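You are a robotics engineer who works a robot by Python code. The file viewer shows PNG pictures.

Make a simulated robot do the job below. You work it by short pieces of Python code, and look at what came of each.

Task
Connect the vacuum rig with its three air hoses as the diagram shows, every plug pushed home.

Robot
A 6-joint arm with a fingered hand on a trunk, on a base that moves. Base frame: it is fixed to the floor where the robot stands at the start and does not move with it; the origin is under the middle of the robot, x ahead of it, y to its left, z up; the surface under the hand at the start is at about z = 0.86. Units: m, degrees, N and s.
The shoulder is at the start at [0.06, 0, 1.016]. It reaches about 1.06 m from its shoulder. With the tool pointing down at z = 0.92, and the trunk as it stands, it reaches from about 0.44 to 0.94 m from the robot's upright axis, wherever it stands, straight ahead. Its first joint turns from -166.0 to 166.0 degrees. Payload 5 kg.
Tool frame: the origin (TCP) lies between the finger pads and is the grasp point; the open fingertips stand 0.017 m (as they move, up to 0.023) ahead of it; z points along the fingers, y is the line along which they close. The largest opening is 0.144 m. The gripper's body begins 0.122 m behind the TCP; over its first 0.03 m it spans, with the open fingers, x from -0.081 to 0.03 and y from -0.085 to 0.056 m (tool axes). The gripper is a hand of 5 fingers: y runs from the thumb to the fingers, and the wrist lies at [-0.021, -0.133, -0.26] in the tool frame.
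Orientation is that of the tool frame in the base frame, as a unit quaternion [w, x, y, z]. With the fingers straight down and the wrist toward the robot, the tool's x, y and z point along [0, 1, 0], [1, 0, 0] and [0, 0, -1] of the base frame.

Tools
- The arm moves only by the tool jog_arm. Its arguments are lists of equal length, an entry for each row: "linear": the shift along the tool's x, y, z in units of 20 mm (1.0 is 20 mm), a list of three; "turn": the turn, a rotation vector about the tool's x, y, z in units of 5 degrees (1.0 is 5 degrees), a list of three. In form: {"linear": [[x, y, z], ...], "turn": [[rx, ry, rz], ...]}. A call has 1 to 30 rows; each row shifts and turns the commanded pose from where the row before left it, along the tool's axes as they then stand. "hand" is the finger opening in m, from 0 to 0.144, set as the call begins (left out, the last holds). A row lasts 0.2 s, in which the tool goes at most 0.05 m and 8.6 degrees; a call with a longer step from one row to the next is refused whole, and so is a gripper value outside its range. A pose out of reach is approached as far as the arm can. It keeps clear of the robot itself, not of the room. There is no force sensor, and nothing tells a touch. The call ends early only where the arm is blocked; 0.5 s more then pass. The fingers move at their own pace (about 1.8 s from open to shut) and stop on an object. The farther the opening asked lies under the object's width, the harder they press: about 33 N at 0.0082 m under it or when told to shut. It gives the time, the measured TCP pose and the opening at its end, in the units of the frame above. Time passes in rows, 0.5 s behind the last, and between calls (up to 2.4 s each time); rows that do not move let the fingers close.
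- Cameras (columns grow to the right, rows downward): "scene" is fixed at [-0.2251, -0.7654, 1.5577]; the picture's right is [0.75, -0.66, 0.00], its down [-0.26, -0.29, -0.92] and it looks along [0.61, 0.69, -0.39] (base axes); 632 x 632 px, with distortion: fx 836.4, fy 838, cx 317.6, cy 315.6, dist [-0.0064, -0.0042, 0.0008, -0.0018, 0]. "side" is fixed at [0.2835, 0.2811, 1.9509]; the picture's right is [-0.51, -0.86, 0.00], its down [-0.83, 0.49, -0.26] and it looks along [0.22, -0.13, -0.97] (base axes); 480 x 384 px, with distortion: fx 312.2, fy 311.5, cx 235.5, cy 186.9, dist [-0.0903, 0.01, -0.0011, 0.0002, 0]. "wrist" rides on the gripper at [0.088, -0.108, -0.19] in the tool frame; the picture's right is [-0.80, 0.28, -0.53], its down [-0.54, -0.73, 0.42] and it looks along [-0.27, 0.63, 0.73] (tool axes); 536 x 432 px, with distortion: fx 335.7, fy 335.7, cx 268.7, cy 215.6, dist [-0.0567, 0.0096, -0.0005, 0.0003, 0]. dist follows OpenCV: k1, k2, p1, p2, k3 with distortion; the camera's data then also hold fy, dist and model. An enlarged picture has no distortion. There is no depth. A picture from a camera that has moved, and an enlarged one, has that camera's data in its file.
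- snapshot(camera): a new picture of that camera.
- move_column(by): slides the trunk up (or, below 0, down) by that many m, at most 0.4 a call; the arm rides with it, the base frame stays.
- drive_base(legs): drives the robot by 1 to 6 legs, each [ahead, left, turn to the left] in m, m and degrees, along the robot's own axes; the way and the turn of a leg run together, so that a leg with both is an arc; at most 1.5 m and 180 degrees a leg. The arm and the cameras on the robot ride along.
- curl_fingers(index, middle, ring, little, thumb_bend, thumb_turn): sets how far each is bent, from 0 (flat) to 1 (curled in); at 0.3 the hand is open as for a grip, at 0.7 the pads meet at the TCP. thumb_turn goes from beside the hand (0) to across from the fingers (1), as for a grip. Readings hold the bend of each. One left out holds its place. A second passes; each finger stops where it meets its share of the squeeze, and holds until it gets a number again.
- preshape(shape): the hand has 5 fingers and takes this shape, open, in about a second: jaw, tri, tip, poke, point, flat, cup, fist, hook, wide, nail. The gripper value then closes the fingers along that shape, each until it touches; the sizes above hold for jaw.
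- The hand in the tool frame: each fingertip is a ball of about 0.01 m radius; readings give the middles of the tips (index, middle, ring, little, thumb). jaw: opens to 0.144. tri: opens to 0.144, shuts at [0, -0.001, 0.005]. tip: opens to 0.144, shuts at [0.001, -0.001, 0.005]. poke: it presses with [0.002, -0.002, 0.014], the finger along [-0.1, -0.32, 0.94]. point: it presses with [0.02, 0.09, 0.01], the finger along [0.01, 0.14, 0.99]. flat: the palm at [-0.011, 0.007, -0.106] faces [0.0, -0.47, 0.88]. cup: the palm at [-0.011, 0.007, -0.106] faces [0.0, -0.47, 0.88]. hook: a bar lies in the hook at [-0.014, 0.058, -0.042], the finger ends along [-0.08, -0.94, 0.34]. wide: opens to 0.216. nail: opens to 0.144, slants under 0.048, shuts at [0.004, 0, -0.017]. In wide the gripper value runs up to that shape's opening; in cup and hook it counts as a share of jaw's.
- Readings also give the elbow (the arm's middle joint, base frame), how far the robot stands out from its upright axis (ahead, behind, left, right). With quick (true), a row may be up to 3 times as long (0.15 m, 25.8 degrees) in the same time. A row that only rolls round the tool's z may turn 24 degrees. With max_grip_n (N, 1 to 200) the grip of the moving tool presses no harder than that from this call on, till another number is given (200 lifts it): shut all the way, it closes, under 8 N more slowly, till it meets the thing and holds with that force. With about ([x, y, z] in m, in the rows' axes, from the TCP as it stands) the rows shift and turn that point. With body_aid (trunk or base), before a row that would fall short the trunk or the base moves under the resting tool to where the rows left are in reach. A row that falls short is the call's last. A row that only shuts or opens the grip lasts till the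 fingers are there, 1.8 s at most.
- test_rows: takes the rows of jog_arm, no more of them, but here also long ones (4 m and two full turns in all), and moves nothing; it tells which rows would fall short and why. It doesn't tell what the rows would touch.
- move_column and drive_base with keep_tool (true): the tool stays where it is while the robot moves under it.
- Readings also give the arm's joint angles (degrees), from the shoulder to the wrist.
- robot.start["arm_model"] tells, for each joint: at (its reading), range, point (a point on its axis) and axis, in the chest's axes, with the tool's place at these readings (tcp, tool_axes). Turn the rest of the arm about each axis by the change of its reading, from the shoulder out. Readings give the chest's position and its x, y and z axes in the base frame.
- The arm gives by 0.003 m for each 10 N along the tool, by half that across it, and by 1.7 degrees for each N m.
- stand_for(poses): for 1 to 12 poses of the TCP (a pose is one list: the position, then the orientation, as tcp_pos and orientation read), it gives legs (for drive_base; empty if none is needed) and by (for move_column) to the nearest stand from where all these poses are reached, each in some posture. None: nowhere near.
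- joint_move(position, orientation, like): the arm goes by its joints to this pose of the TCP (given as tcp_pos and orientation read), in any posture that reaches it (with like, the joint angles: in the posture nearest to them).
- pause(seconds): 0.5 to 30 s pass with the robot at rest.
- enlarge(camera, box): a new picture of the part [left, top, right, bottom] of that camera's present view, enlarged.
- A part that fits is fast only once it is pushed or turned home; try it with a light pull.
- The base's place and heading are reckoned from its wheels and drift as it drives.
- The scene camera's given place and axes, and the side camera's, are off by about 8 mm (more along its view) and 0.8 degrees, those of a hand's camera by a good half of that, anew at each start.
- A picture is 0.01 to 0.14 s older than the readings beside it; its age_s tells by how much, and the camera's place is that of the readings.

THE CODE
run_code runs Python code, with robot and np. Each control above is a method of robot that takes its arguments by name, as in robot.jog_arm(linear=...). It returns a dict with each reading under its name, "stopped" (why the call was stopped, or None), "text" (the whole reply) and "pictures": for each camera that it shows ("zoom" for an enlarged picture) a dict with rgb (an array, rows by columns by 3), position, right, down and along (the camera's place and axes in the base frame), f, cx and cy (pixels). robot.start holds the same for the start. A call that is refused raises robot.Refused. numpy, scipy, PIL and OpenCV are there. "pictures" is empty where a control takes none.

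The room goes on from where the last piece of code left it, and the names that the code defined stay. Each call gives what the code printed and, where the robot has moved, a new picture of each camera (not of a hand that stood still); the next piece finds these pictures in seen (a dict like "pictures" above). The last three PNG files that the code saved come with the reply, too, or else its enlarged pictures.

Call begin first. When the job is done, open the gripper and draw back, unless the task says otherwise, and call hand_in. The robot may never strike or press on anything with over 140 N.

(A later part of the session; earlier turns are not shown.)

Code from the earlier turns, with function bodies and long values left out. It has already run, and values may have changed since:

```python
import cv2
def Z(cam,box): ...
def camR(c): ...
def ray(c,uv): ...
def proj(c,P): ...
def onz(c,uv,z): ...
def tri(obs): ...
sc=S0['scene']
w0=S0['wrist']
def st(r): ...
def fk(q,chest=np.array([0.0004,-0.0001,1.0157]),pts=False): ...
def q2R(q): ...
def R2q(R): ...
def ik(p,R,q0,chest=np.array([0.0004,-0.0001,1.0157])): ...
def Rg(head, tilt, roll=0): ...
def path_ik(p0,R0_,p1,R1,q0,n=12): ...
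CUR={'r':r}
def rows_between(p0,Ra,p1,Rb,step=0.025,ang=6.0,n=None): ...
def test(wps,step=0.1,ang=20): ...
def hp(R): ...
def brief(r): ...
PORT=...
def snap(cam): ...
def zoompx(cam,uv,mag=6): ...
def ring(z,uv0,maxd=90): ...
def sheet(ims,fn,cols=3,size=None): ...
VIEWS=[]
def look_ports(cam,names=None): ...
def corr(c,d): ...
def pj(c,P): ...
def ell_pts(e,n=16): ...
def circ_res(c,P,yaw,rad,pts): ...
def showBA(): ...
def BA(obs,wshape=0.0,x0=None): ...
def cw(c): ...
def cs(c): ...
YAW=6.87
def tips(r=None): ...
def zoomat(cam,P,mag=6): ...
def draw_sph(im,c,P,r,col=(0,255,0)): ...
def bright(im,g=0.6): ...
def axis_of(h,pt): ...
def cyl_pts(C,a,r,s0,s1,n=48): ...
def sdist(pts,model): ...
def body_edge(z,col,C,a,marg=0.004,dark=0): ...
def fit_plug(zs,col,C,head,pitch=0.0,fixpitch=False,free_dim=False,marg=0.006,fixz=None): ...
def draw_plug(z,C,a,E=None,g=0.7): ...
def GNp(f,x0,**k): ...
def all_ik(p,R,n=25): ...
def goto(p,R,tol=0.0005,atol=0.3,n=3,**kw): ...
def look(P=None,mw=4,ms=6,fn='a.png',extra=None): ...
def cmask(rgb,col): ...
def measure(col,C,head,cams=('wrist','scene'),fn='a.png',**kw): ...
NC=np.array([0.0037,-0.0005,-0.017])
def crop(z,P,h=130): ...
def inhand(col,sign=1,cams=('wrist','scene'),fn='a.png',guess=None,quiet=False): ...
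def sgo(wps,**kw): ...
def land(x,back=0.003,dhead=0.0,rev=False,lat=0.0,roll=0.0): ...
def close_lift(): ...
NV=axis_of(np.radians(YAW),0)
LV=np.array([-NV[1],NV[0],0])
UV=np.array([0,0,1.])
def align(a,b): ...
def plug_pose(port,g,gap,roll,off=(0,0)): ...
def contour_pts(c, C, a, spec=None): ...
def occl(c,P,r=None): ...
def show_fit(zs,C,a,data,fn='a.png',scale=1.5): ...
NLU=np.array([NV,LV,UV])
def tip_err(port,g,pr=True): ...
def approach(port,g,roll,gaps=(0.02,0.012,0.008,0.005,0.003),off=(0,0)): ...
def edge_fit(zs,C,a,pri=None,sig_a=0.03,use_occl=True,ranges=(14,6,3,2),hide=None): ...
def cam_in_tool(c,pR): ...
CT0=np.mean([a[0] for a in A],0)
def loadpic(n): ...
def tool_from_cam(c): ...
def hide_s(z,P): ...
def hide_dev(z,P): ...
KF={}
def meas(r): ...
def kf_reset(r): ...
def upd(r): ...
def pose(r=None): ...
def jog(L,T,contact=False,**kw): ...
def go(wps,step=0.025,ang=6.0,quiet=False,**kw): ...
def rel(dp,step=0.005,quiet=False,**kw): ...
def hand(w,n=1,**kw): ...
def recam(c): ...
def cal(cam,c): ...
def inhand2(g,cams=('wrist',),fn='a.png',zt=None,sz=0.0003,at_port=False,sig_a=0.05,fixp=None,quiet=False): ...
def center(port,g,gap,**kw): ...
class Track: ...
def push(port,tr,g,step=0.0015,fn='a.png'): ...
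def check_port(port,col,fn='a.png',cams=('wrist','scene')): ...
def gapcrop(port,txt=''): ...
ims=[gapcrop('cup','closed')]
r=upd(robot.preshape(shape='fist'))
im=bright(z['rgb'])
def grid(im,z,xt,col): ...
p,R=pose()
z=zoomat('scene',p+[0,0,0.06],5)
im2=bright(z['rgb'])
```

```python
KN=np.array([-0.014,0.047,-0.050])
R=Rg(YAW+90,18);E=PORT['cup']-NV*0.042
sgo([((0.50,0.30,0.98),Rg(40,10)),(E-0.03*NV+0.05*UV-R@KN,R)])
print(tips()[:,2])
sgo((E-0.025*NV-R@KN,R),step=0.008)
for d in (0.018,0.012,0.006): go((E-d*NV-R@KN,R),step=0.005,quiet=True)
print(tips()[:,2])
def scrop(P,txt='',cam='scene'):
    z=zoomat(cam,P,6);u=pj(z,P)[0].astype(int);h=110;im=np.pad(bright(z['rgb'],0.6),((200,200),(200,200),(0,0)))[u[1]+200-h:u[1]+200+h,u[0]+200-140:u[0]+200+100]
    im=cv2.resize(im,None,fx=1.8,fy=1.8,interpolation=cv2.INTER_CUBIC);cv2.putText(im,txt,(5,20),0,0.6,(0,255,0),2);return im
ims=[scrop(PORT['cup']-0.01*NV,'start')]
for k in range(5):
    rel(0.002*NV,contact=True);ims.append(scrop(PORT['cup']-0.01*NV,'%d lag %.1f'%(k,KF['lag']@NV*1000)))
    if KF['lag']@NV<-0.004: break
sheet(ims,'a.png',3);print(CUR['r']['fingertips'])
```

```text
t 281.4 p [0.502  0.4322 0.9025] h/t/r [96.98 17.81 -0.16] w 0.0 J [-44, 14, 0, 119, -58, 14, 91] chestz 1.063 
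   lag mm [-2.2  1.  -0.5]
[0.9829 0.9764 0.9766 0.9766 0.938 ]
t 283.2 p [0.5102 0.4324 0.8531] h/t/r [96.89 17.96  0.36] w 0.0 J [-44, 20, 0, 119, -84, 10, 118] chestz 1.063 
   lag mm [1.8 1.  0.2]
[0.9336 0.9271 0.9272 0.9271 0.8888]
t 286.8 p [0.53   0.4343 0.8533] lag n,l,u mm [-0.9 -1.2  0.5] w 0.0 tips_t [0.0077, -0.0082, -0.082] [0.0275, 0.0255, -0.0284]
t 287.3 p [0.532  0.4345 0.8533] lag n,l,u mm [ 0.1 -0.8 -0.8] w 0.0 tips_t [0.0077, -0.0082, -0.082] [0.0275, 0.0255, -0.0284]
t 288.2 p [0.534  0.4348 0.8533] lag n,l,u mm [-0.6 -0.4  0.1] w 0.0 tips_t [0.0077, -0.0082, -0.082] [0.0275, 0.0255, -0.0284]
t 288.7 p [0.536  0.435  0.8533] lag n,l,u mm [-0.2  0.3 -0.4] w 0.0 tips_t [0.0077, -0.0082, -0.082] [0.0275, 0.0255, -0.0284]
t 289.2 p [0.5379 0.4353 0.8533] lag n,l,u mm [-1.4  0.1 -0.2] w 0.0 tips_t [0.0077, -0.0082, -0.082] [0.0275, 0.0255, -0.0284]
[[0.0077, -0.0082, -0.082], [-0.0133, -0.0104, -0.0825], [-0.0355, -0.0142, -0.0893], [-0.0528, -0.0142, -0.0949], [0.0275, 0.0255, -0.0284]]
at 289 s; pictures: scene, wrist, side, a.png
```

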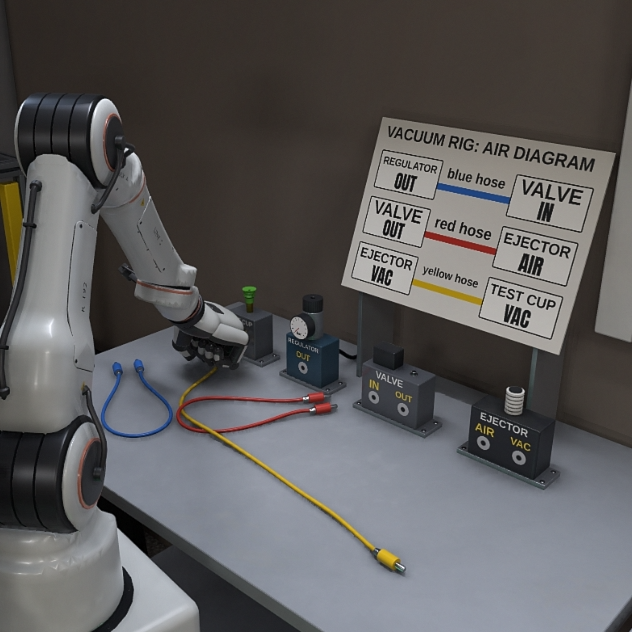

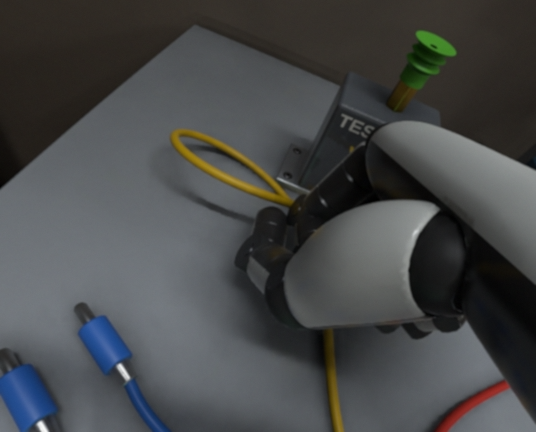

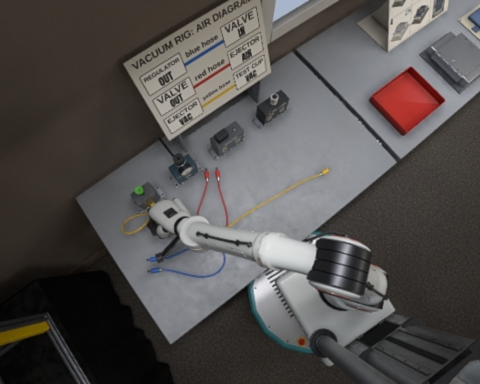

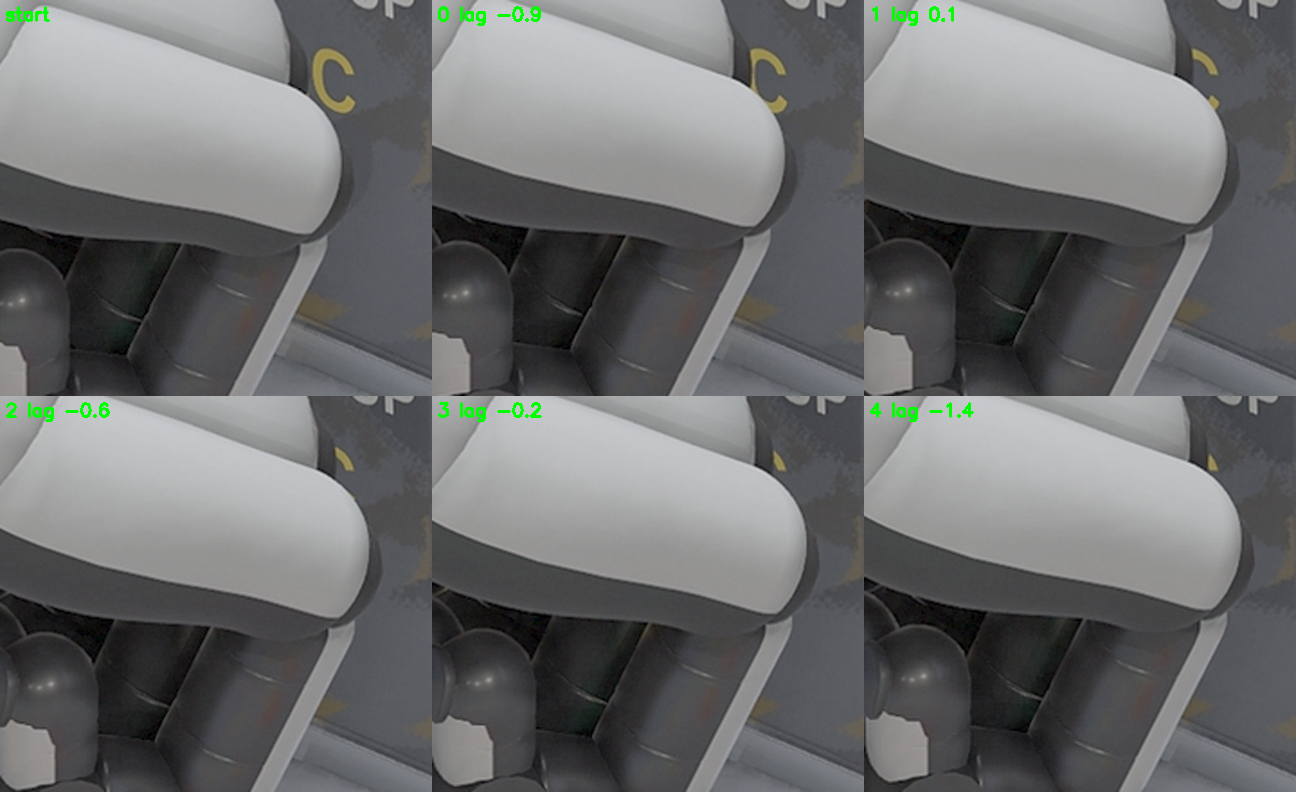

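```python
tr=Track((297,150))
for k in range(8):
    rel(0.0015*NV,contact=True,quiet=True);d,q=tr()
    print(k,'seen lag',d.round(1),round(float(q),2),'read lag',(NLU@KF['lag']*1000).round(1),CUR['r']['fingertips'][1],CUR['r']['bend'])
    if d[0]<-6.5 or KF['lag']@NV<-0.0075: break
```

```text
0 seen lag [ 2.2 -0.5] 0.99 read lag [-2.5 -0.3  1.7] [-0.014, -0.0104, -0.0823] [1.0, 1.0, 1.0, 1.0, 0.85, 0.84]
1 seen lag [ 4.4 -0.3] 0.99 read lag [-1.8  1.   2.4] [-0.0126, -0.0115, -0.0831] [1.0, 1.0, 1.0, 1.0, 0.85, 0.84]
2 seen lag [ 5.3 -0.7] 0.98 read lag [-2.1  0.6  2.9] [-0.0139, -0.0107, -0.0817] [1.0, 1.0, 1.0, 1.0, 0.85, 0.84]
3 seen lag [ 5.3 -0.8] 0.99 read lag [-2.7  0.4  3.6] [-0.0142, -0.01, -0.0818] [1.0, 1.0, 1.0, 1.0, 0.85, 0.84]
4 seen lag [ 6.1 -0.9] 0.99 read lag [-2.6  1.2  4.3] [-0.0123, -0.0103, -0.0825] [1.0, 1.0, 1.0, 1.0, 0.85, 0.84]
5 seen lag [ 6.7 -1.3] 0.98 read lag [-4.   1.8  4.5] [-0.0123, -0.0103, -0.0825] [1.0, 1.0, 1.0, 1.0, 0.85, 0.84]
6 seen lag [ 9.4 -1.2] 0.98 read lag [-3.6  1.7  6.7] [-0.0132, -0.0113, -0.0827] [1.0, 1.0, 1.0, 1.0, 0.85, 0.84]
7 seen lag [ 8.1 -1.1] 0.99 read lag [-5.1  1.7  6.8] [-0.0141, -0.0109, -0.0829] [1.0, 1.0, 1.0, 1.0, 0.85, 0.84]
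at 294 s; pictures: scene, wrist, side, 809_zoom.png, 812_zoom.png, 815_zoom.png
```

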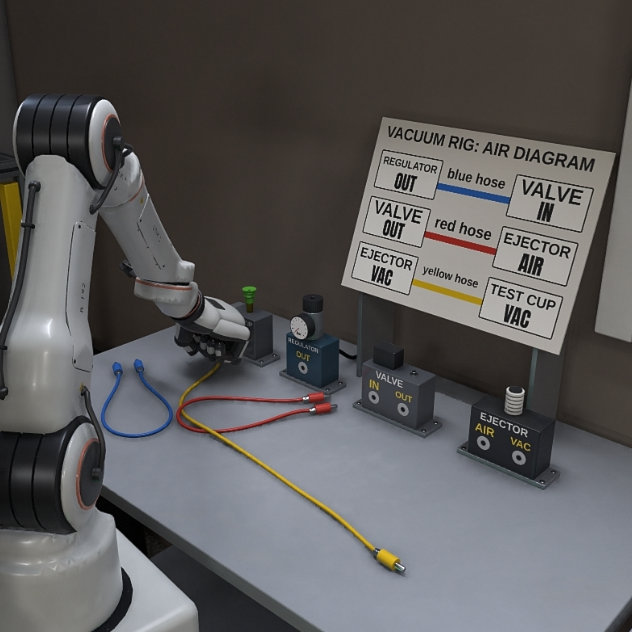

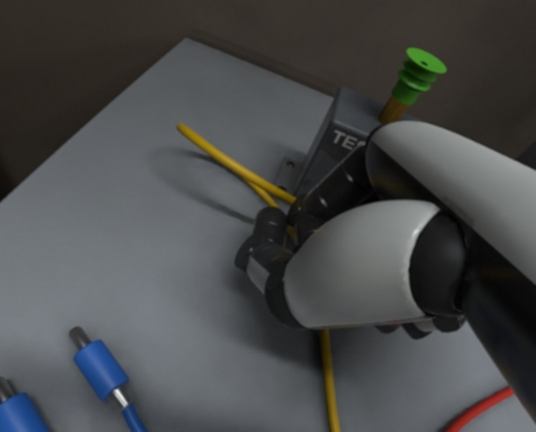

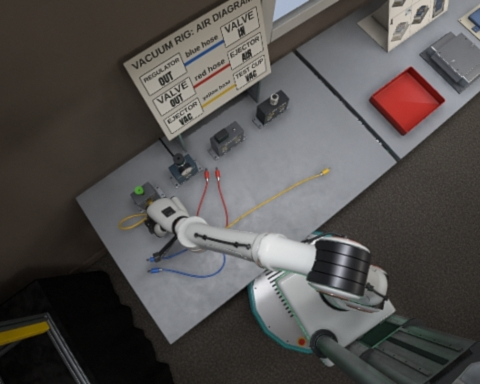

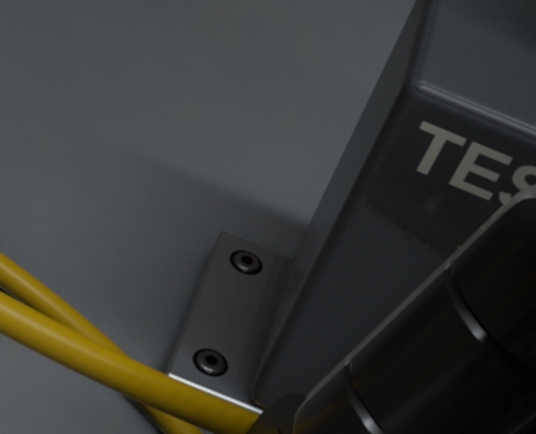

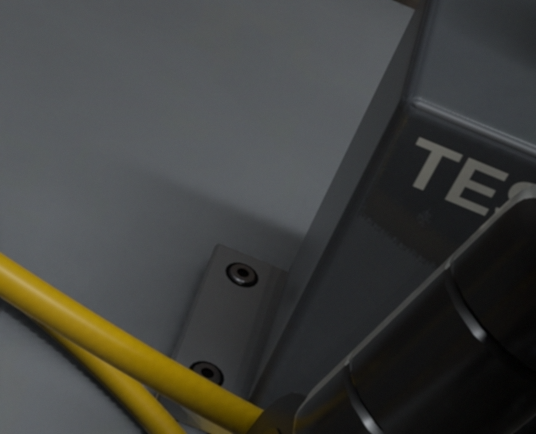

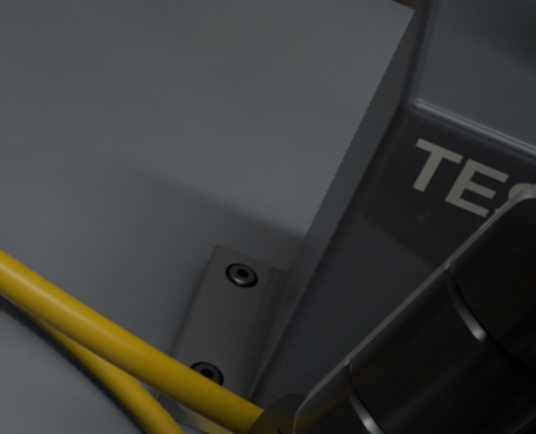

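```python
rel(-0.02*NV+0.003*UV,contact=True)
rel(-0.02*NV+0.06*UV,step=0.01)
upd(robot.preshape(shape='tip'));hand(0.03,n=2)
sgo(((0.50,0.36,1.0),Rg(70,0)))
zs=check_port('cup','y')
```

```text
t 295.6 p [0.53   0.4343 0.8563] lag n,l,u mm [ 1.3 -0.5  0.6] w 0.0 tips_t [0.0077, -0.0082, -0.082] [0.0275, 0.0255, -0.0284]
t 297.6 p [0.511  0.4321 0.9176] lag n,l,u mm [1.3 0.2 2.2] w 0.0 tips_t [0.0077, -0.0082, -0.082] [0.0275, 0.0255, -0.0284]
t 301.1 w 0.0286 tips_t [0.0007, 0.0201, 0.0039] [-0.0002, -0.0226, 0.003] lag [0.3 0.2 0.4]
t 302.8 p [0.5003 0.3593 0.9991] h/t/r [70.09  0.16 -0.01] w 0.0307 J [-51, 11, 0, 105, -61, 68, 74] chestz 1.0632 
   lag mm [ 0.4 -0.8 -1.1]
cup front face n,l,u mm [-0.3 -0.3  0.7] [ 7.6 -2.2] [213, 88]
at 303 s; pictures: scene, wrist, side, a.png
```

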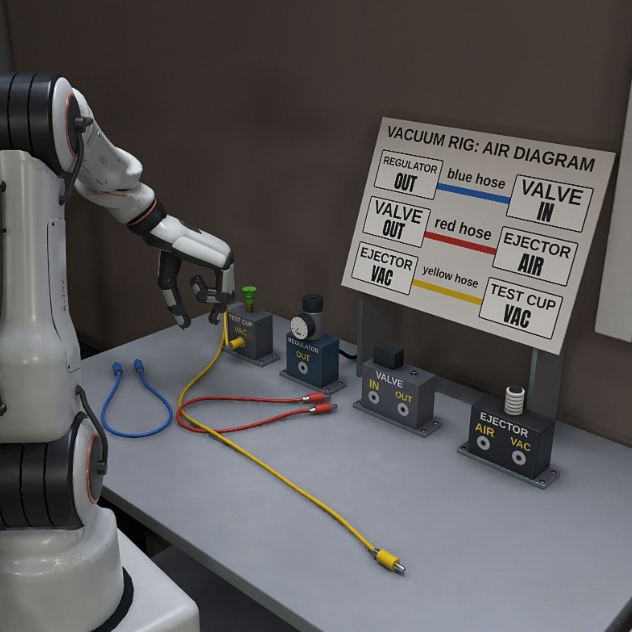

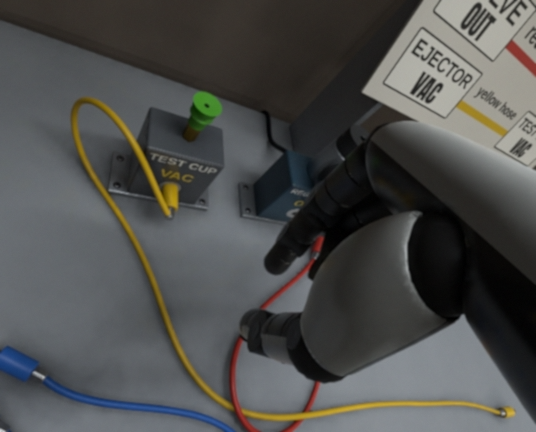

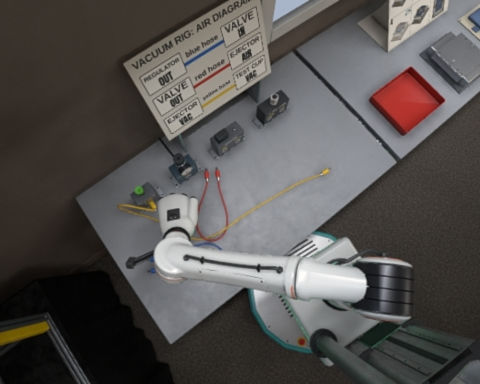

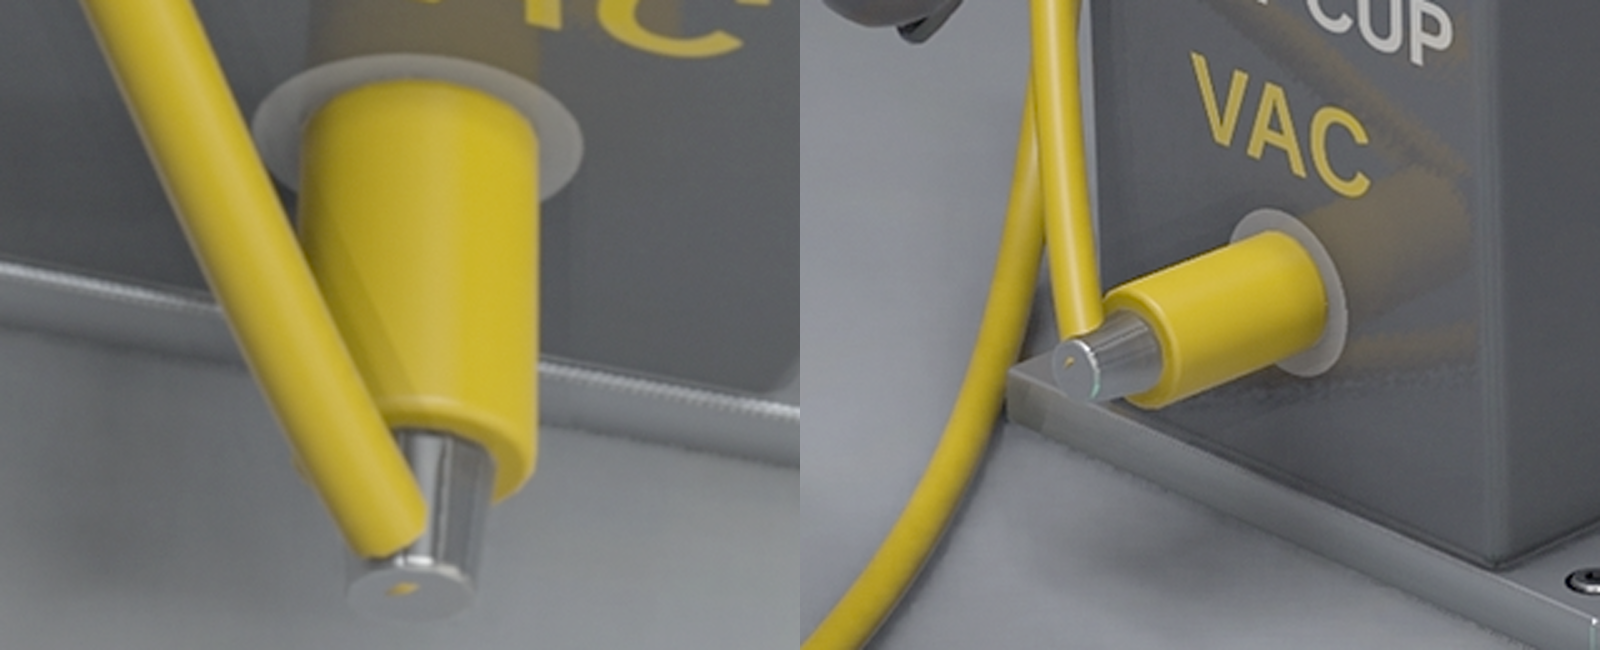

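```python
upd(robot.preshape(shape='nail'));hand(0.028,n=2,max_grip_n=3)
Pa=onz(cs(sc),(392,559),0.868);print(Pa)
sgo([((0.53,0.15,0.99),Rg(30,0)),((0.50,-0.08,0.96),Rg(-30,0)),(Pa+[0.0,0.03,0.05],Rg(-78,0))])
xa=measure('y',Pa,-80,fixpitch=True,fn='a.png')
```

```text
t 306.0 w 0.0319 tips_t [0.0033, 0.0242, -0.0158] [0.002, -0.0319, -0.016] lag [ 0.  -0.1 -0.1]
[ 0.4189 -0.1825  0.868 ]
t 312.1 p [ 0.419  -0.1512  0.9202] h/t/r [-77.87   0.09   0.09] w 0.028 J [12, 17, 0, 109, -48, 107, 127] chestz 1.0632 
   lag mm [0.1 1.3 2.2]
y C [ 0.4141 -0.1784  0.8679] head,pitch [-87.   0.] n [184, 156]
at 312 s; pictures: scene, wrist, side, a.png
```

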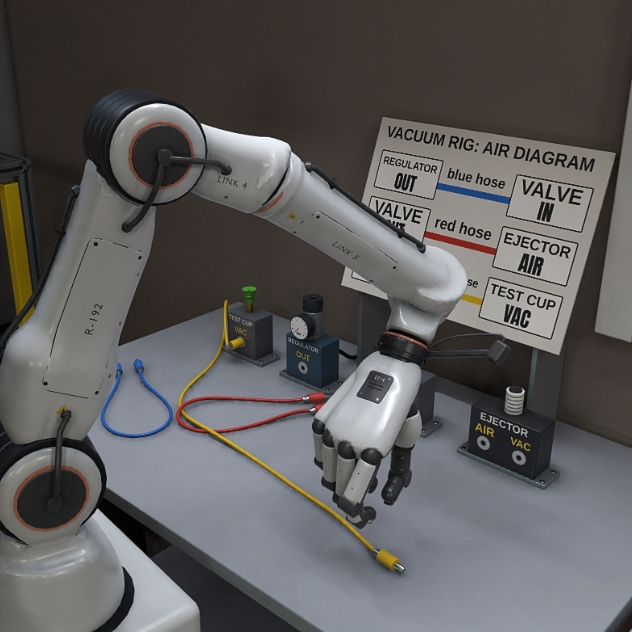

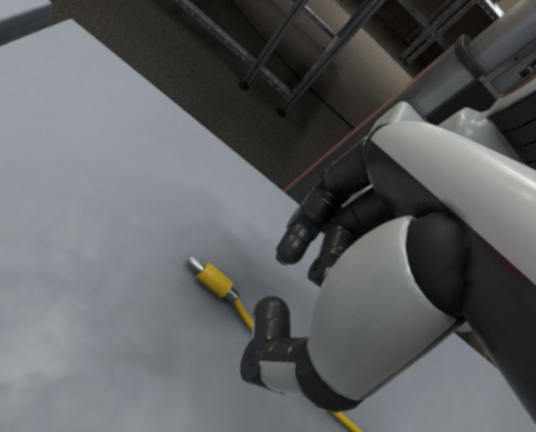

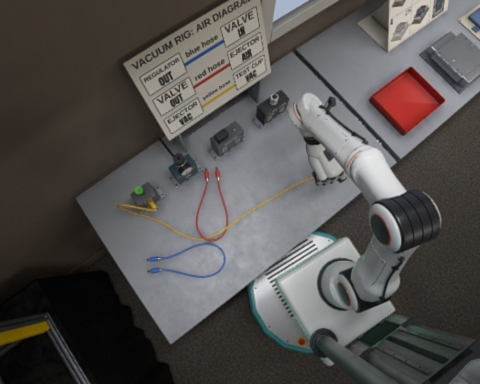

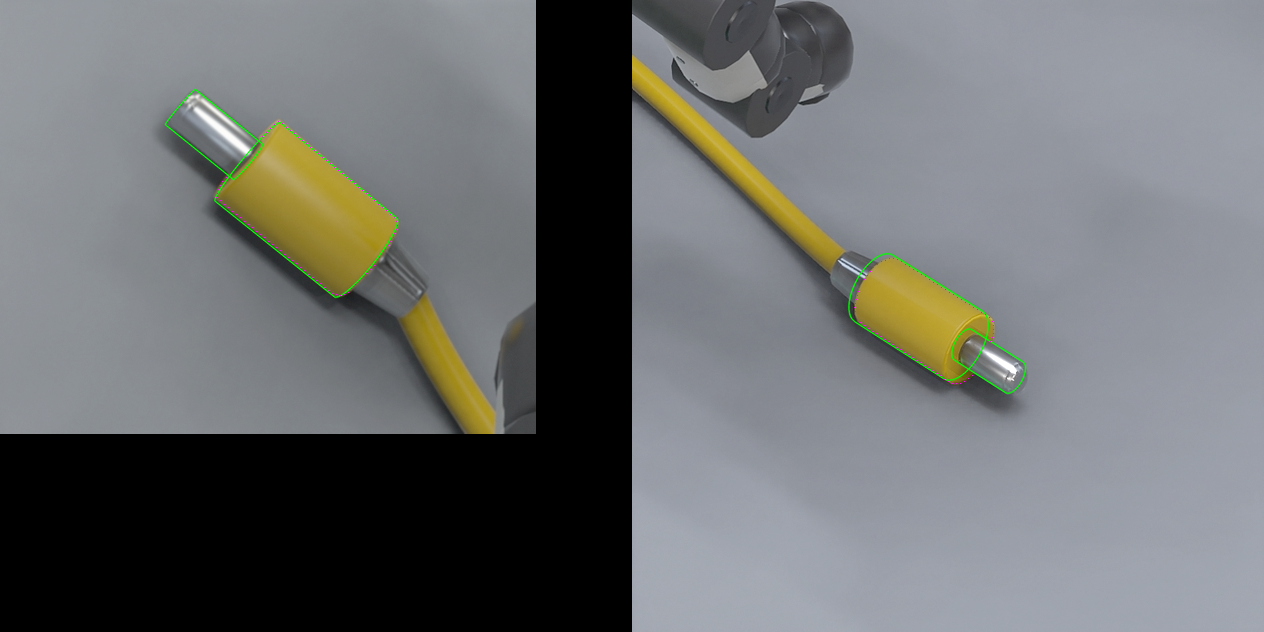

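```python
def land(x,col,back=0.004,dhead=0.0,rev=False,lat=0.0,remeasure=True):
    def aim(x):
        h=np.degrees(x[3]);a=axis_of(x[3],0);C=x[:3]-back*a+lat*np.array([-a[1],a[0],0]);C[2]=0.873
        return C,Rg(h+dhead+(180 if rev else 0),0,0)
    C,R=aim(x)
    t=test([(C+[0,0,0.035]-R@NC,R),(C+[0,0,-0.004]-R@NC,R)],step=0.05,ang=10)
    if not t.startswith('every'): print(t);raise RuntimeError('unreachable')
    for h in (0.035,0.03,0.025): go((C+[0,0,h]-R@NC,R),quiet=True,step=0.015)
    if remeasure:
        z=zoomat('wrist',x[:3],6);(Cc,a),sd,data=edge_fit([z],np.r_[x[:2],0.8678],axis_of(x[3],0),pri=lambda Cc,aa:[(Cc[2]-0.8678)/0.0001,aa[2]/0.003],sig_a=0.1)
        x2=x.copy();x2[:3]=Cc;x2[3]=np.arctan2(a[1],a[0]);print('remeasured shift mm',((x2-x)[:2]*1000).round(1),'deg',np.degrees(x2[3]-x[3]).round(1),int(data[0][4].sum()))
        if np.linalg.norm((x2-x)[:2])<0.003 and data[0][4].sum()>25 and abs(x2[3]-x[3])<0.1: C,R=aim(x2)
    for h in (0.018,0.011,0.005): go((C+[0,0,h]-R@NC,R),quiet=True,step=0.007)
    rel([0,0,-0.0088],step=0.002,contact=True);print('tips',(tips()+KF['lag'])[[0,4]],'aim',C)
    return C
def close_lift():
    hand(0.0,n=1,max_grip_n=3)
    for k in range(4): rel([0,0,0.002],quiet=True,contact=k<2)
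    w=CUR['r']['gripper_width'];print('w',w)
    if w>0.009:
        rel([0,0,0.01],step=0.004);hand(0.0,n=4,max_grip_n=10)
    return CUR['r']['gripper_width']>0.006
C=land(xa,'y')
zs=look(C,5,6,fn='b.png')
ok=close_lift();print(ok)
g=inhand('y',1,fn='a.png')
```

```text
remeasured shift mm [ 0.4 -1.2] deg -0.8 71
t 318.4 p [ 0.4139 -0.1718  0.8522] lag n,l,u mm [-1.   0.7  1.6] w 0.0283 tips_t [0.0034, 0.0242, -0.0172] [0.0031, -0.0254, -0.0186]
tips [[ 0.3888 -0.1755  0.871 ]
 [ 0.4384 -0.1733  0.8724]] aim [ 0.4144 -0.1755  0.873 ]
t 319.7 w 0.013 tips_t [0.005, 0.0148, -0.0164] [0.0035, -0.0191, -0.0175] lag [-1.2  0.5  1.3]
w 0.0107
t 323.0 p [ 0.4139 -0.1716  0.87  ] lag n,l,u mm [-0.   0.4 -0.5] w 0.0106 tips_t [0.0039, 0.0139, -0.0158] [0.0035, -0.0191, -0.0175]
t 323.9 w 0.0082 tips_t [0.004, 0.0128, -0.0169] [0.0031, -0.0177, -0.0173] lag [0.  0.1 0.1]
True
in hand C_t mm [  7.1  -1.  -13. ] a_t [ 0.999 -0.049 -0.013] world [ 0.4152 -0.1786  0.883 ] [-85.1   0.8] n [186, 116]
at 324 s; pictures: scene, wrist, side, b.png, a.png
```

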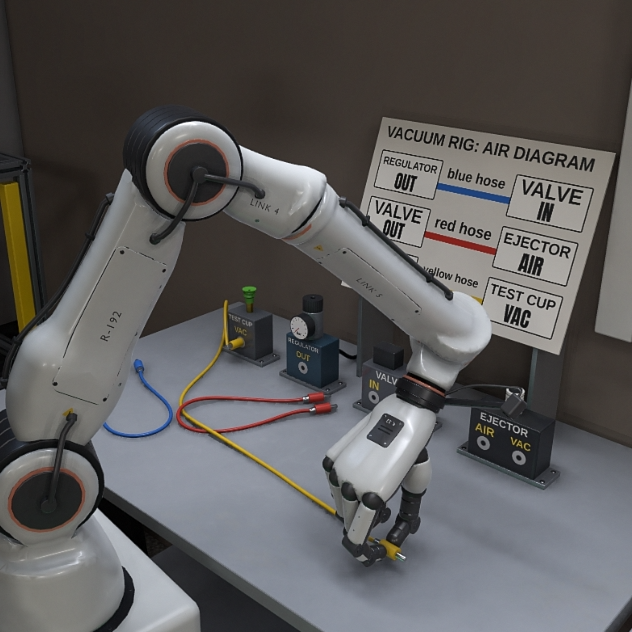

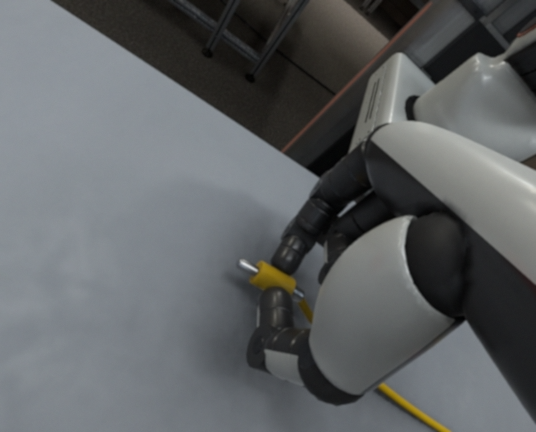

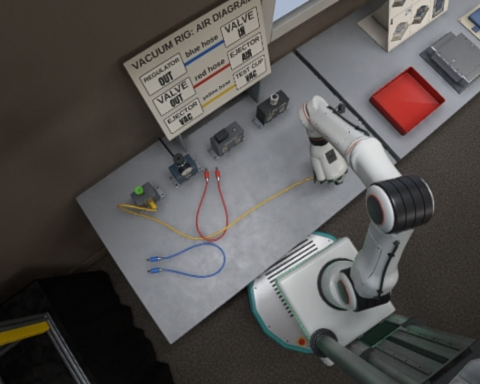

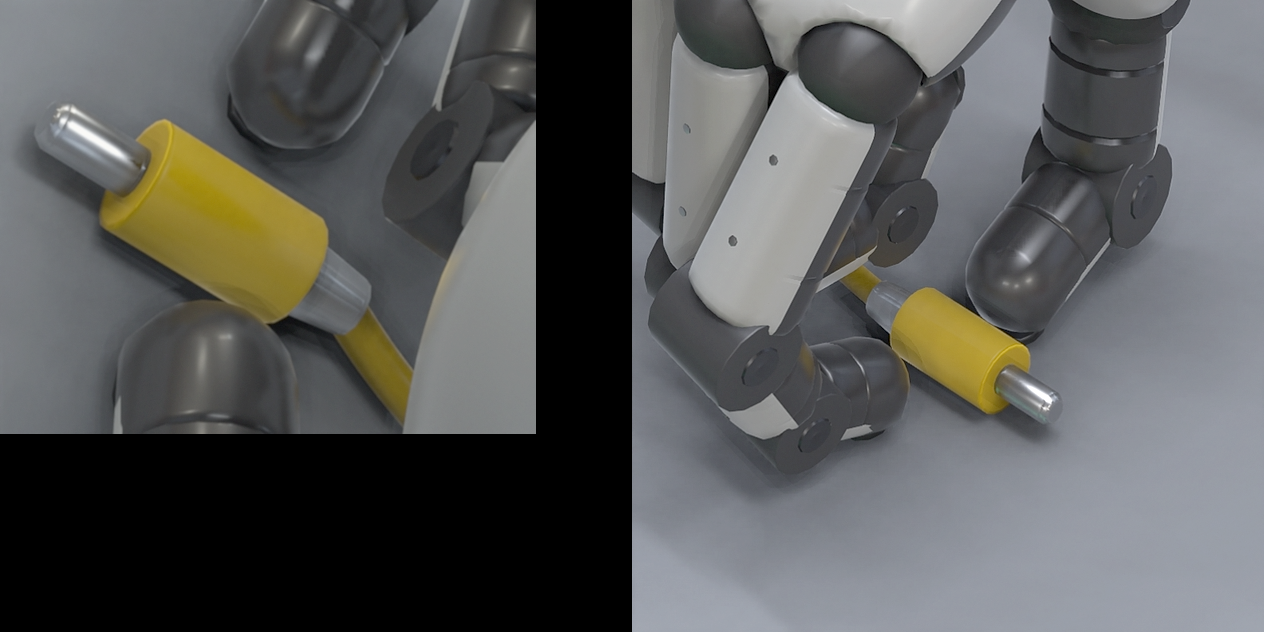

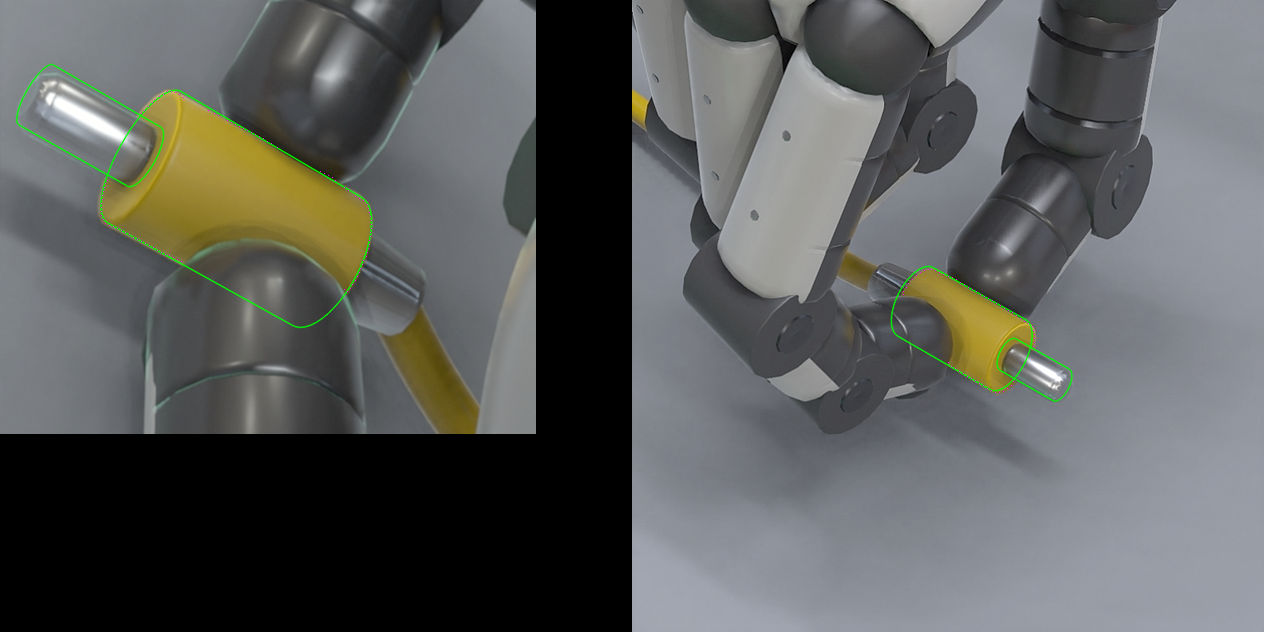

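```python
g=inhand2(g,cams=('wrist','scene'),sz=0.01,fn=None)
sgo([((0.43,-0.25,0.89),Rg(-85,0)),((0.45,-0.33,0.89),Rg(-80,0))],step=0.008)
z=Z('side',[100,130,340,290]);z=Z('scene',[130,270,330,470])
```

```text
C_t [  7.6  -1.1 -12.8] a_t [ 0.999 -0.051  0.009] tip_t [ 34.   -2.4 -12.6] sd [0.07 0.07 0.09] [0.3 0.3] n [55, 63]
t 328.7 p [ 0.4492 -0.3308  0.8901] h/t/r [-80.17  -0.05  -0.23] w 0.0079 J [29, 33, 0, 90, -56, 107, 114] chestz 1.0642 
   lag mm [-0.9 -0.9  0.2]
at 329 s; pictures: scene, wrist, side, 886_zoom.png, 890_zoom.png, 891_zoom.png
```

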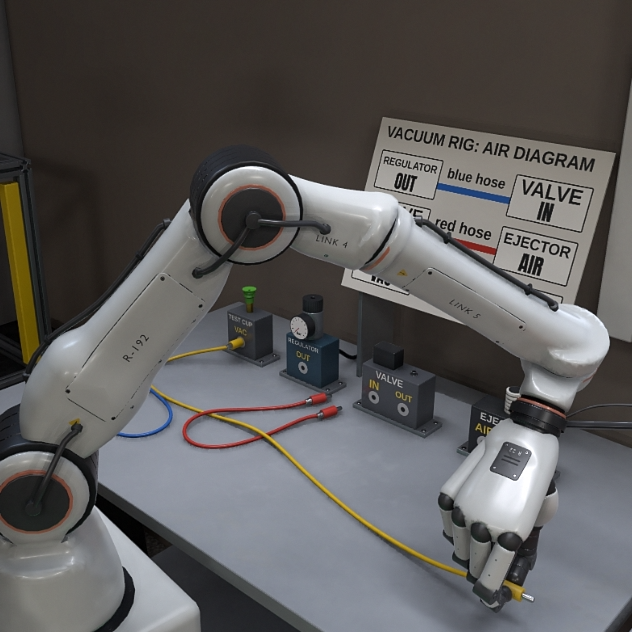

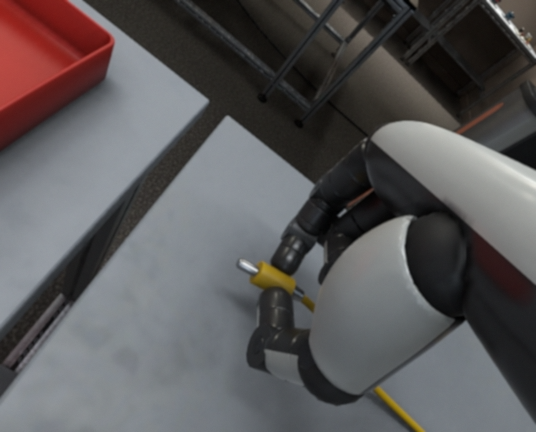

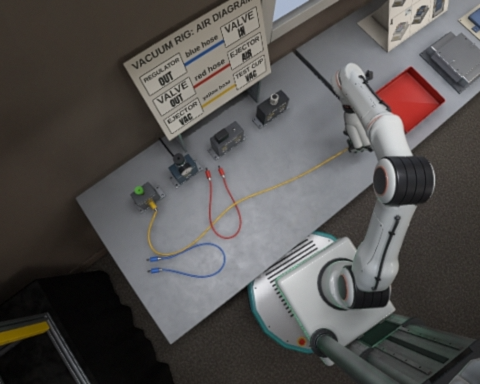

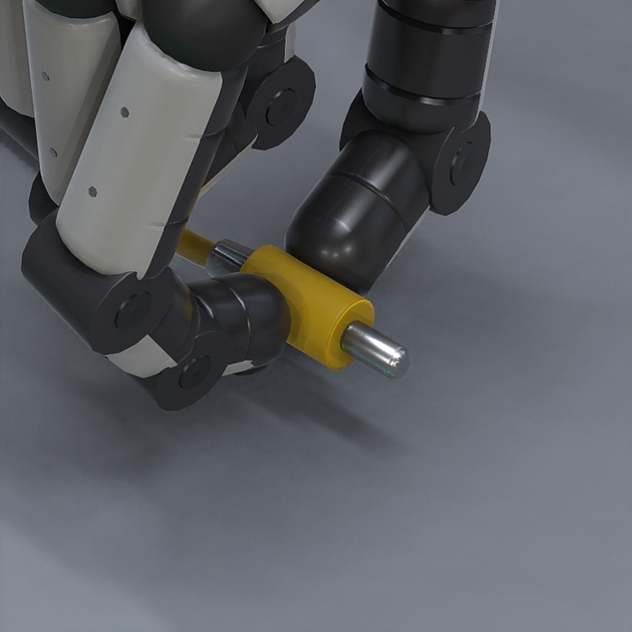

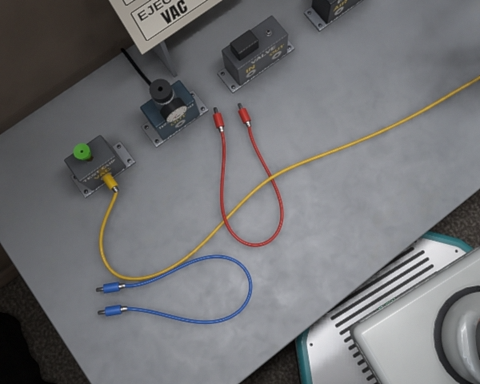

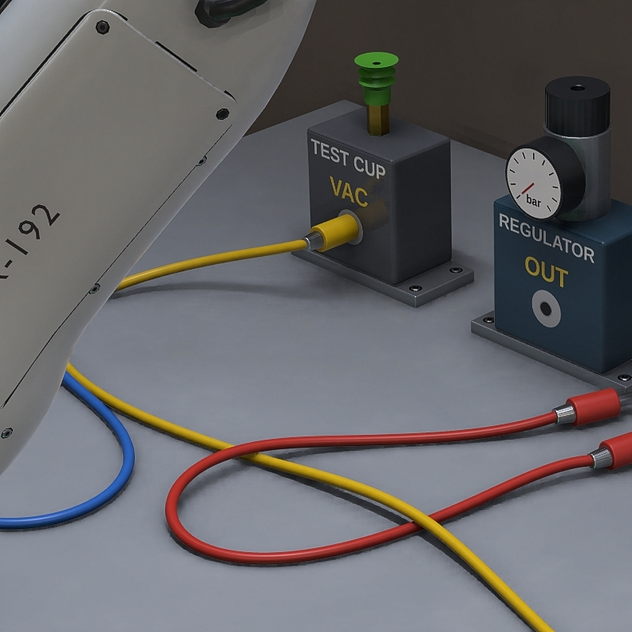

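```python
BR,e=tri([(cs(sc),(559,354)),(cw(VIEWS[5][1]),(410,105)),(cw(VIEWS[1][1]),(181,68))]);print(BR,e)
BL,e=tri([(cs(sc),(341.5,286)),(cw(w0),(186,157))]);print(BL,e)
# top left corner: lies in the vertical plane through BL along the port axis
o,v=ray(cs(sc),(383,117));TL=o+v*(((BL-o)@LV)/(v@LV));print(TL,np.degrees(np.arctan2((TL-BL)@NV,(TL-BL)[2])))
BU=(TL-BL)/np.linalg.norm(TL-BL);BN=np.cross(LV,BU);BN*=-np.sign(BN@NV)
def board_d(P):
    d=P-BL;s=np.clip(d@-LV,0,np.linalg.norm(BR-BL));t=np.clip(d@BU,0,np.linalg.norm(TL-BL));return np.linalg.norm(d+s*LV-t*BU)
CAMC=CT0+0.010*np.array([0.27,-0.63,-0.73])
for port in ('vac','air','vout','vin','reg'):
    print(port,[(ro,round(board_d((lambda p,R:p+R@CAMC)(*plug_pose(port,g,-0.010,ro)))*1000)) for ro in (-10,0,10,20)])
```

```text
[ 0.7841 -0.159   1.0323] [0.0002 0.001  0.0008]
[0.7331 0.2571 1.0294] [0. 0.]
[0.8337 0.2692 1.3132] 19.62952378268823
vac [(-10, 27), (0, 35), (10, 40), (20, 43)]
air [(-10, 27), (0, 34), (10, 40), (20, 43)]
vout [(-10, 27), (0, 34), (10, 40), (20, 43)]
vin [(-10, 27), (0, 34), (10, 40), (20, 43)]
reg [(-10, 153), (0, 125), (10, 95), (20, 66)]
at 329 s; pictures: none, as the robot has not moved
```

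```python
ROLL=10
p1,R1=plug_pose('vac',g,0.035,ROLL)
sgo([((0.47,-0.39,0.89),Rg(-72,0)),((0.52,-0.36,0.89),Rg(-45,0)),((0.58,-0.26,0.89),Rg(-15,0,5)),(p1,R1)],step=0.008,ang=3)
g=inhand2(g,at_port=True);tip_err('vac',g)
```

```text
t 338.9 p [ 0.6279 -0.1735  0.8839] h/t/r [ 4.14 -0.   10.29] w 0.0079 J [10, 25, 0, 99, -50, 62, 79] chestz 1.0642 
   lag mm [-2.2  0.9  0.4]
C_t [  7.2  -1.1 -12.9] a_t [ 0.999 -0.029  0.035] tip_t [ 33.7  -1.8 -11.9] sd [0.14 0.15 0.3 ] [0.3 0.5] n [64]
  tip n,l,u mm [-34.5   1.6  -0.2] axis err deg l,u [-0.7 -1.7] w 0.0079
at 339 s; pictures: scene, wrist, side, a.png
```

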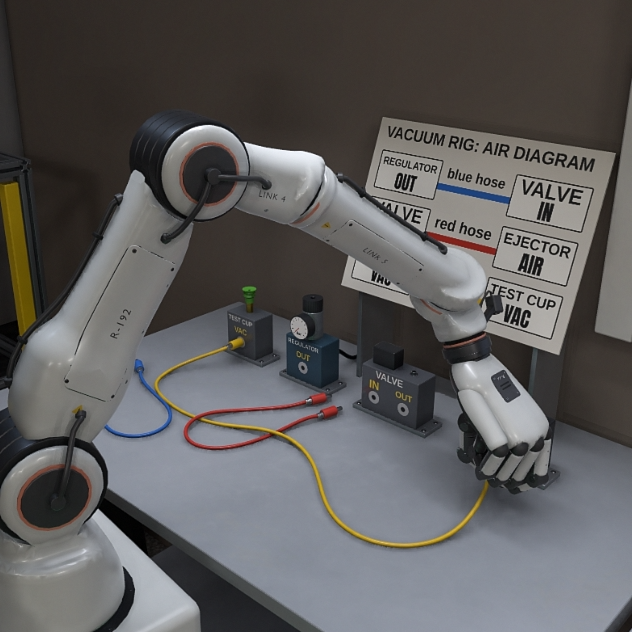

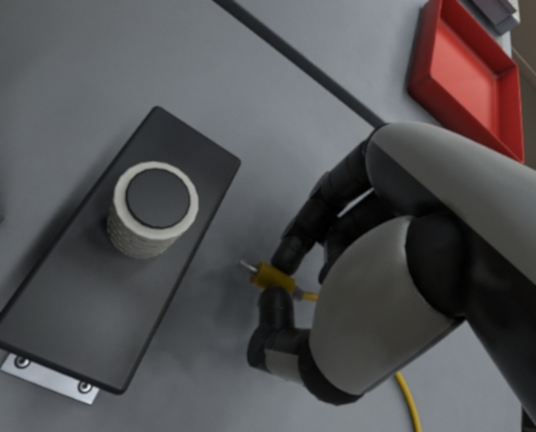

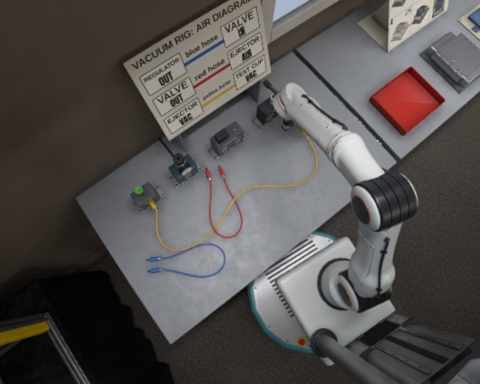

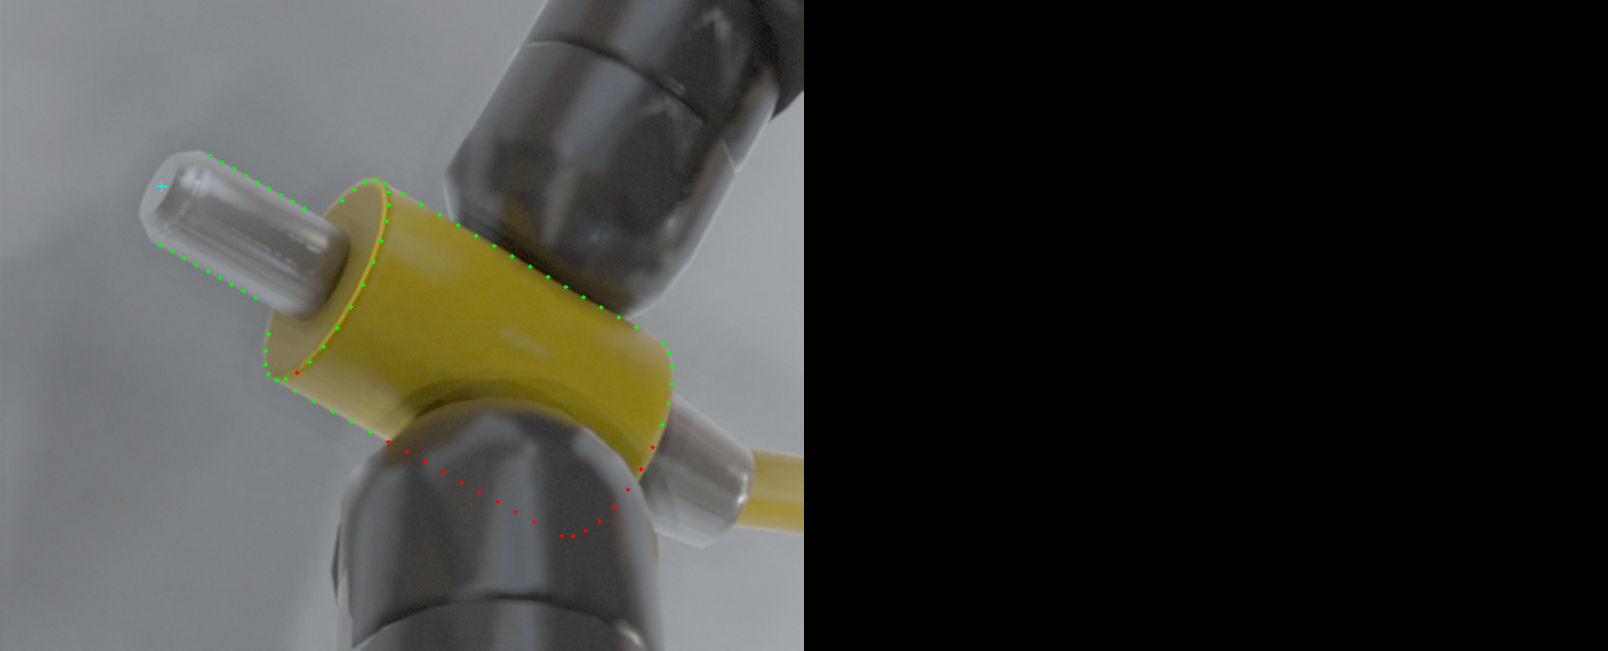

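```python
def lineup(port,g,roll):
    ps=[]
    for gap in (0.031,0.027,0.023,0.019):
        approach(port,g,roll,(gap,));g=inhand2(g,zt=g[0][2],sz=0.0002,at_port=True,fn=None);ps.append(g[1][2])
    fp=float(np.mean(ps));print('pitch',np.round(ps,3))
    g=inhand2(g,at_port=True,fn=None,fixp=fp,sz=0.0002)
    approach(port,g,roll,(0.015,0.011))
    for gap in (0.007,0.004,0.002):
        g=inhand2(g,at_port=True,fn=None,fixp=fp,sz=0.0002,quiet=True);tip_err(port,g)
        center(port,g,gap)
    g=inhand2(g,at_port=True,fn='a.png',fixp=fp,sz=0.0002);tip_err(port,g)
    return g
g=lineup('vac',g,ROLL)
```

```text
tip n,l,u mm [-31.2  -0.    0.1] axis err deg l,u [-0.1  0. ] w 0.0079
C_t [  7.2  -1.1 -12.9] a_t [ 0.999 -0.028  0.038] tip_t [ 33.7  -1.8 -11.9] sd [0.11 0.11 0.21] [0.3 0.5] n [64]
  tip n,l,u mm [-26.8  -0.2  -0.1] axis err deg l,u [-0.1  0.1] w 0.0079
C_t [  7.2  -1.1 -12.9] a_t [ 0.999 -0.027  0.039] tip_t [ 33.6  -1.8 -11.8] sd [0.11 0.11 0.21] [0.3 0.5] n [66]
  tip n,l,u mm [-23.   -0.1   0.1] axis err deg l,u [0.1 0. ] w 0.0079
C_t [  7.2  -1.1 -12.9] a_t [ 0.999 -0.027  0.039] tip_t [ 33.6  -1.8 -11.9] sd [0.11 0.11 0.21] [0.3 0.5] n [66]
  tip n,l,u mm [-18.8   0.1  -0. ] axis err deg l,u [0. 0.] w 0.0076
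C_t [  7.2  -1.1 -12.9] a_t [ 0.999 -0.028  0.039] tip_t [ 33.7  -1.8 -11.9] sd [0.11 0.11 0.21] [0.3 0.5] n [66]
pitch [0.038 0.039 0.039 0.039]
C_t [  7.2  -1.1 -13. ] a_t [ 0.999 -0.028  0.039] tip_t [ 33.7  -1.9 -11.9] sd [0.09 0.11 0.21] [0.2 0.2] n [66]
  tip n,l,u mm [-14.8  -0.1  -0.2] axis err deg l,u [-0.1  0. ] w 0.0077
  tip n,l,u mm [-11.2   0.1  -0. ] axis err deg l,u [-0.1  0. ] w 0.0087
  tip n,l,u mm [-10.8  -0.3   0. ] axis err deg l,u [-0.9 -0. ] w 0.0087
  tip n,l,u mm [-6.9 -0.1  0.1] axis err deg l,u [-1.1 -0.1] w 0.0087
  tip n,l,u mm [-3.8 -0.3 -0.3] axis err deg l,u [-1.2 -0.1] w 0.0087
C_t [  7.6  -1.2 -13.1] a_t [ 0.999 -0.013  0.038] tip_t [ 34.1  -1.5 -12.1] sd [0.11 0.12 0.22] [0.4 0.2] n [39]
  tip n,l,u mm [-2.   0.1 -0.1] axis err deg l,u [-1. -0.] w 0.0087
at 345 s; pictures: scene, wrist, side, a.png
```

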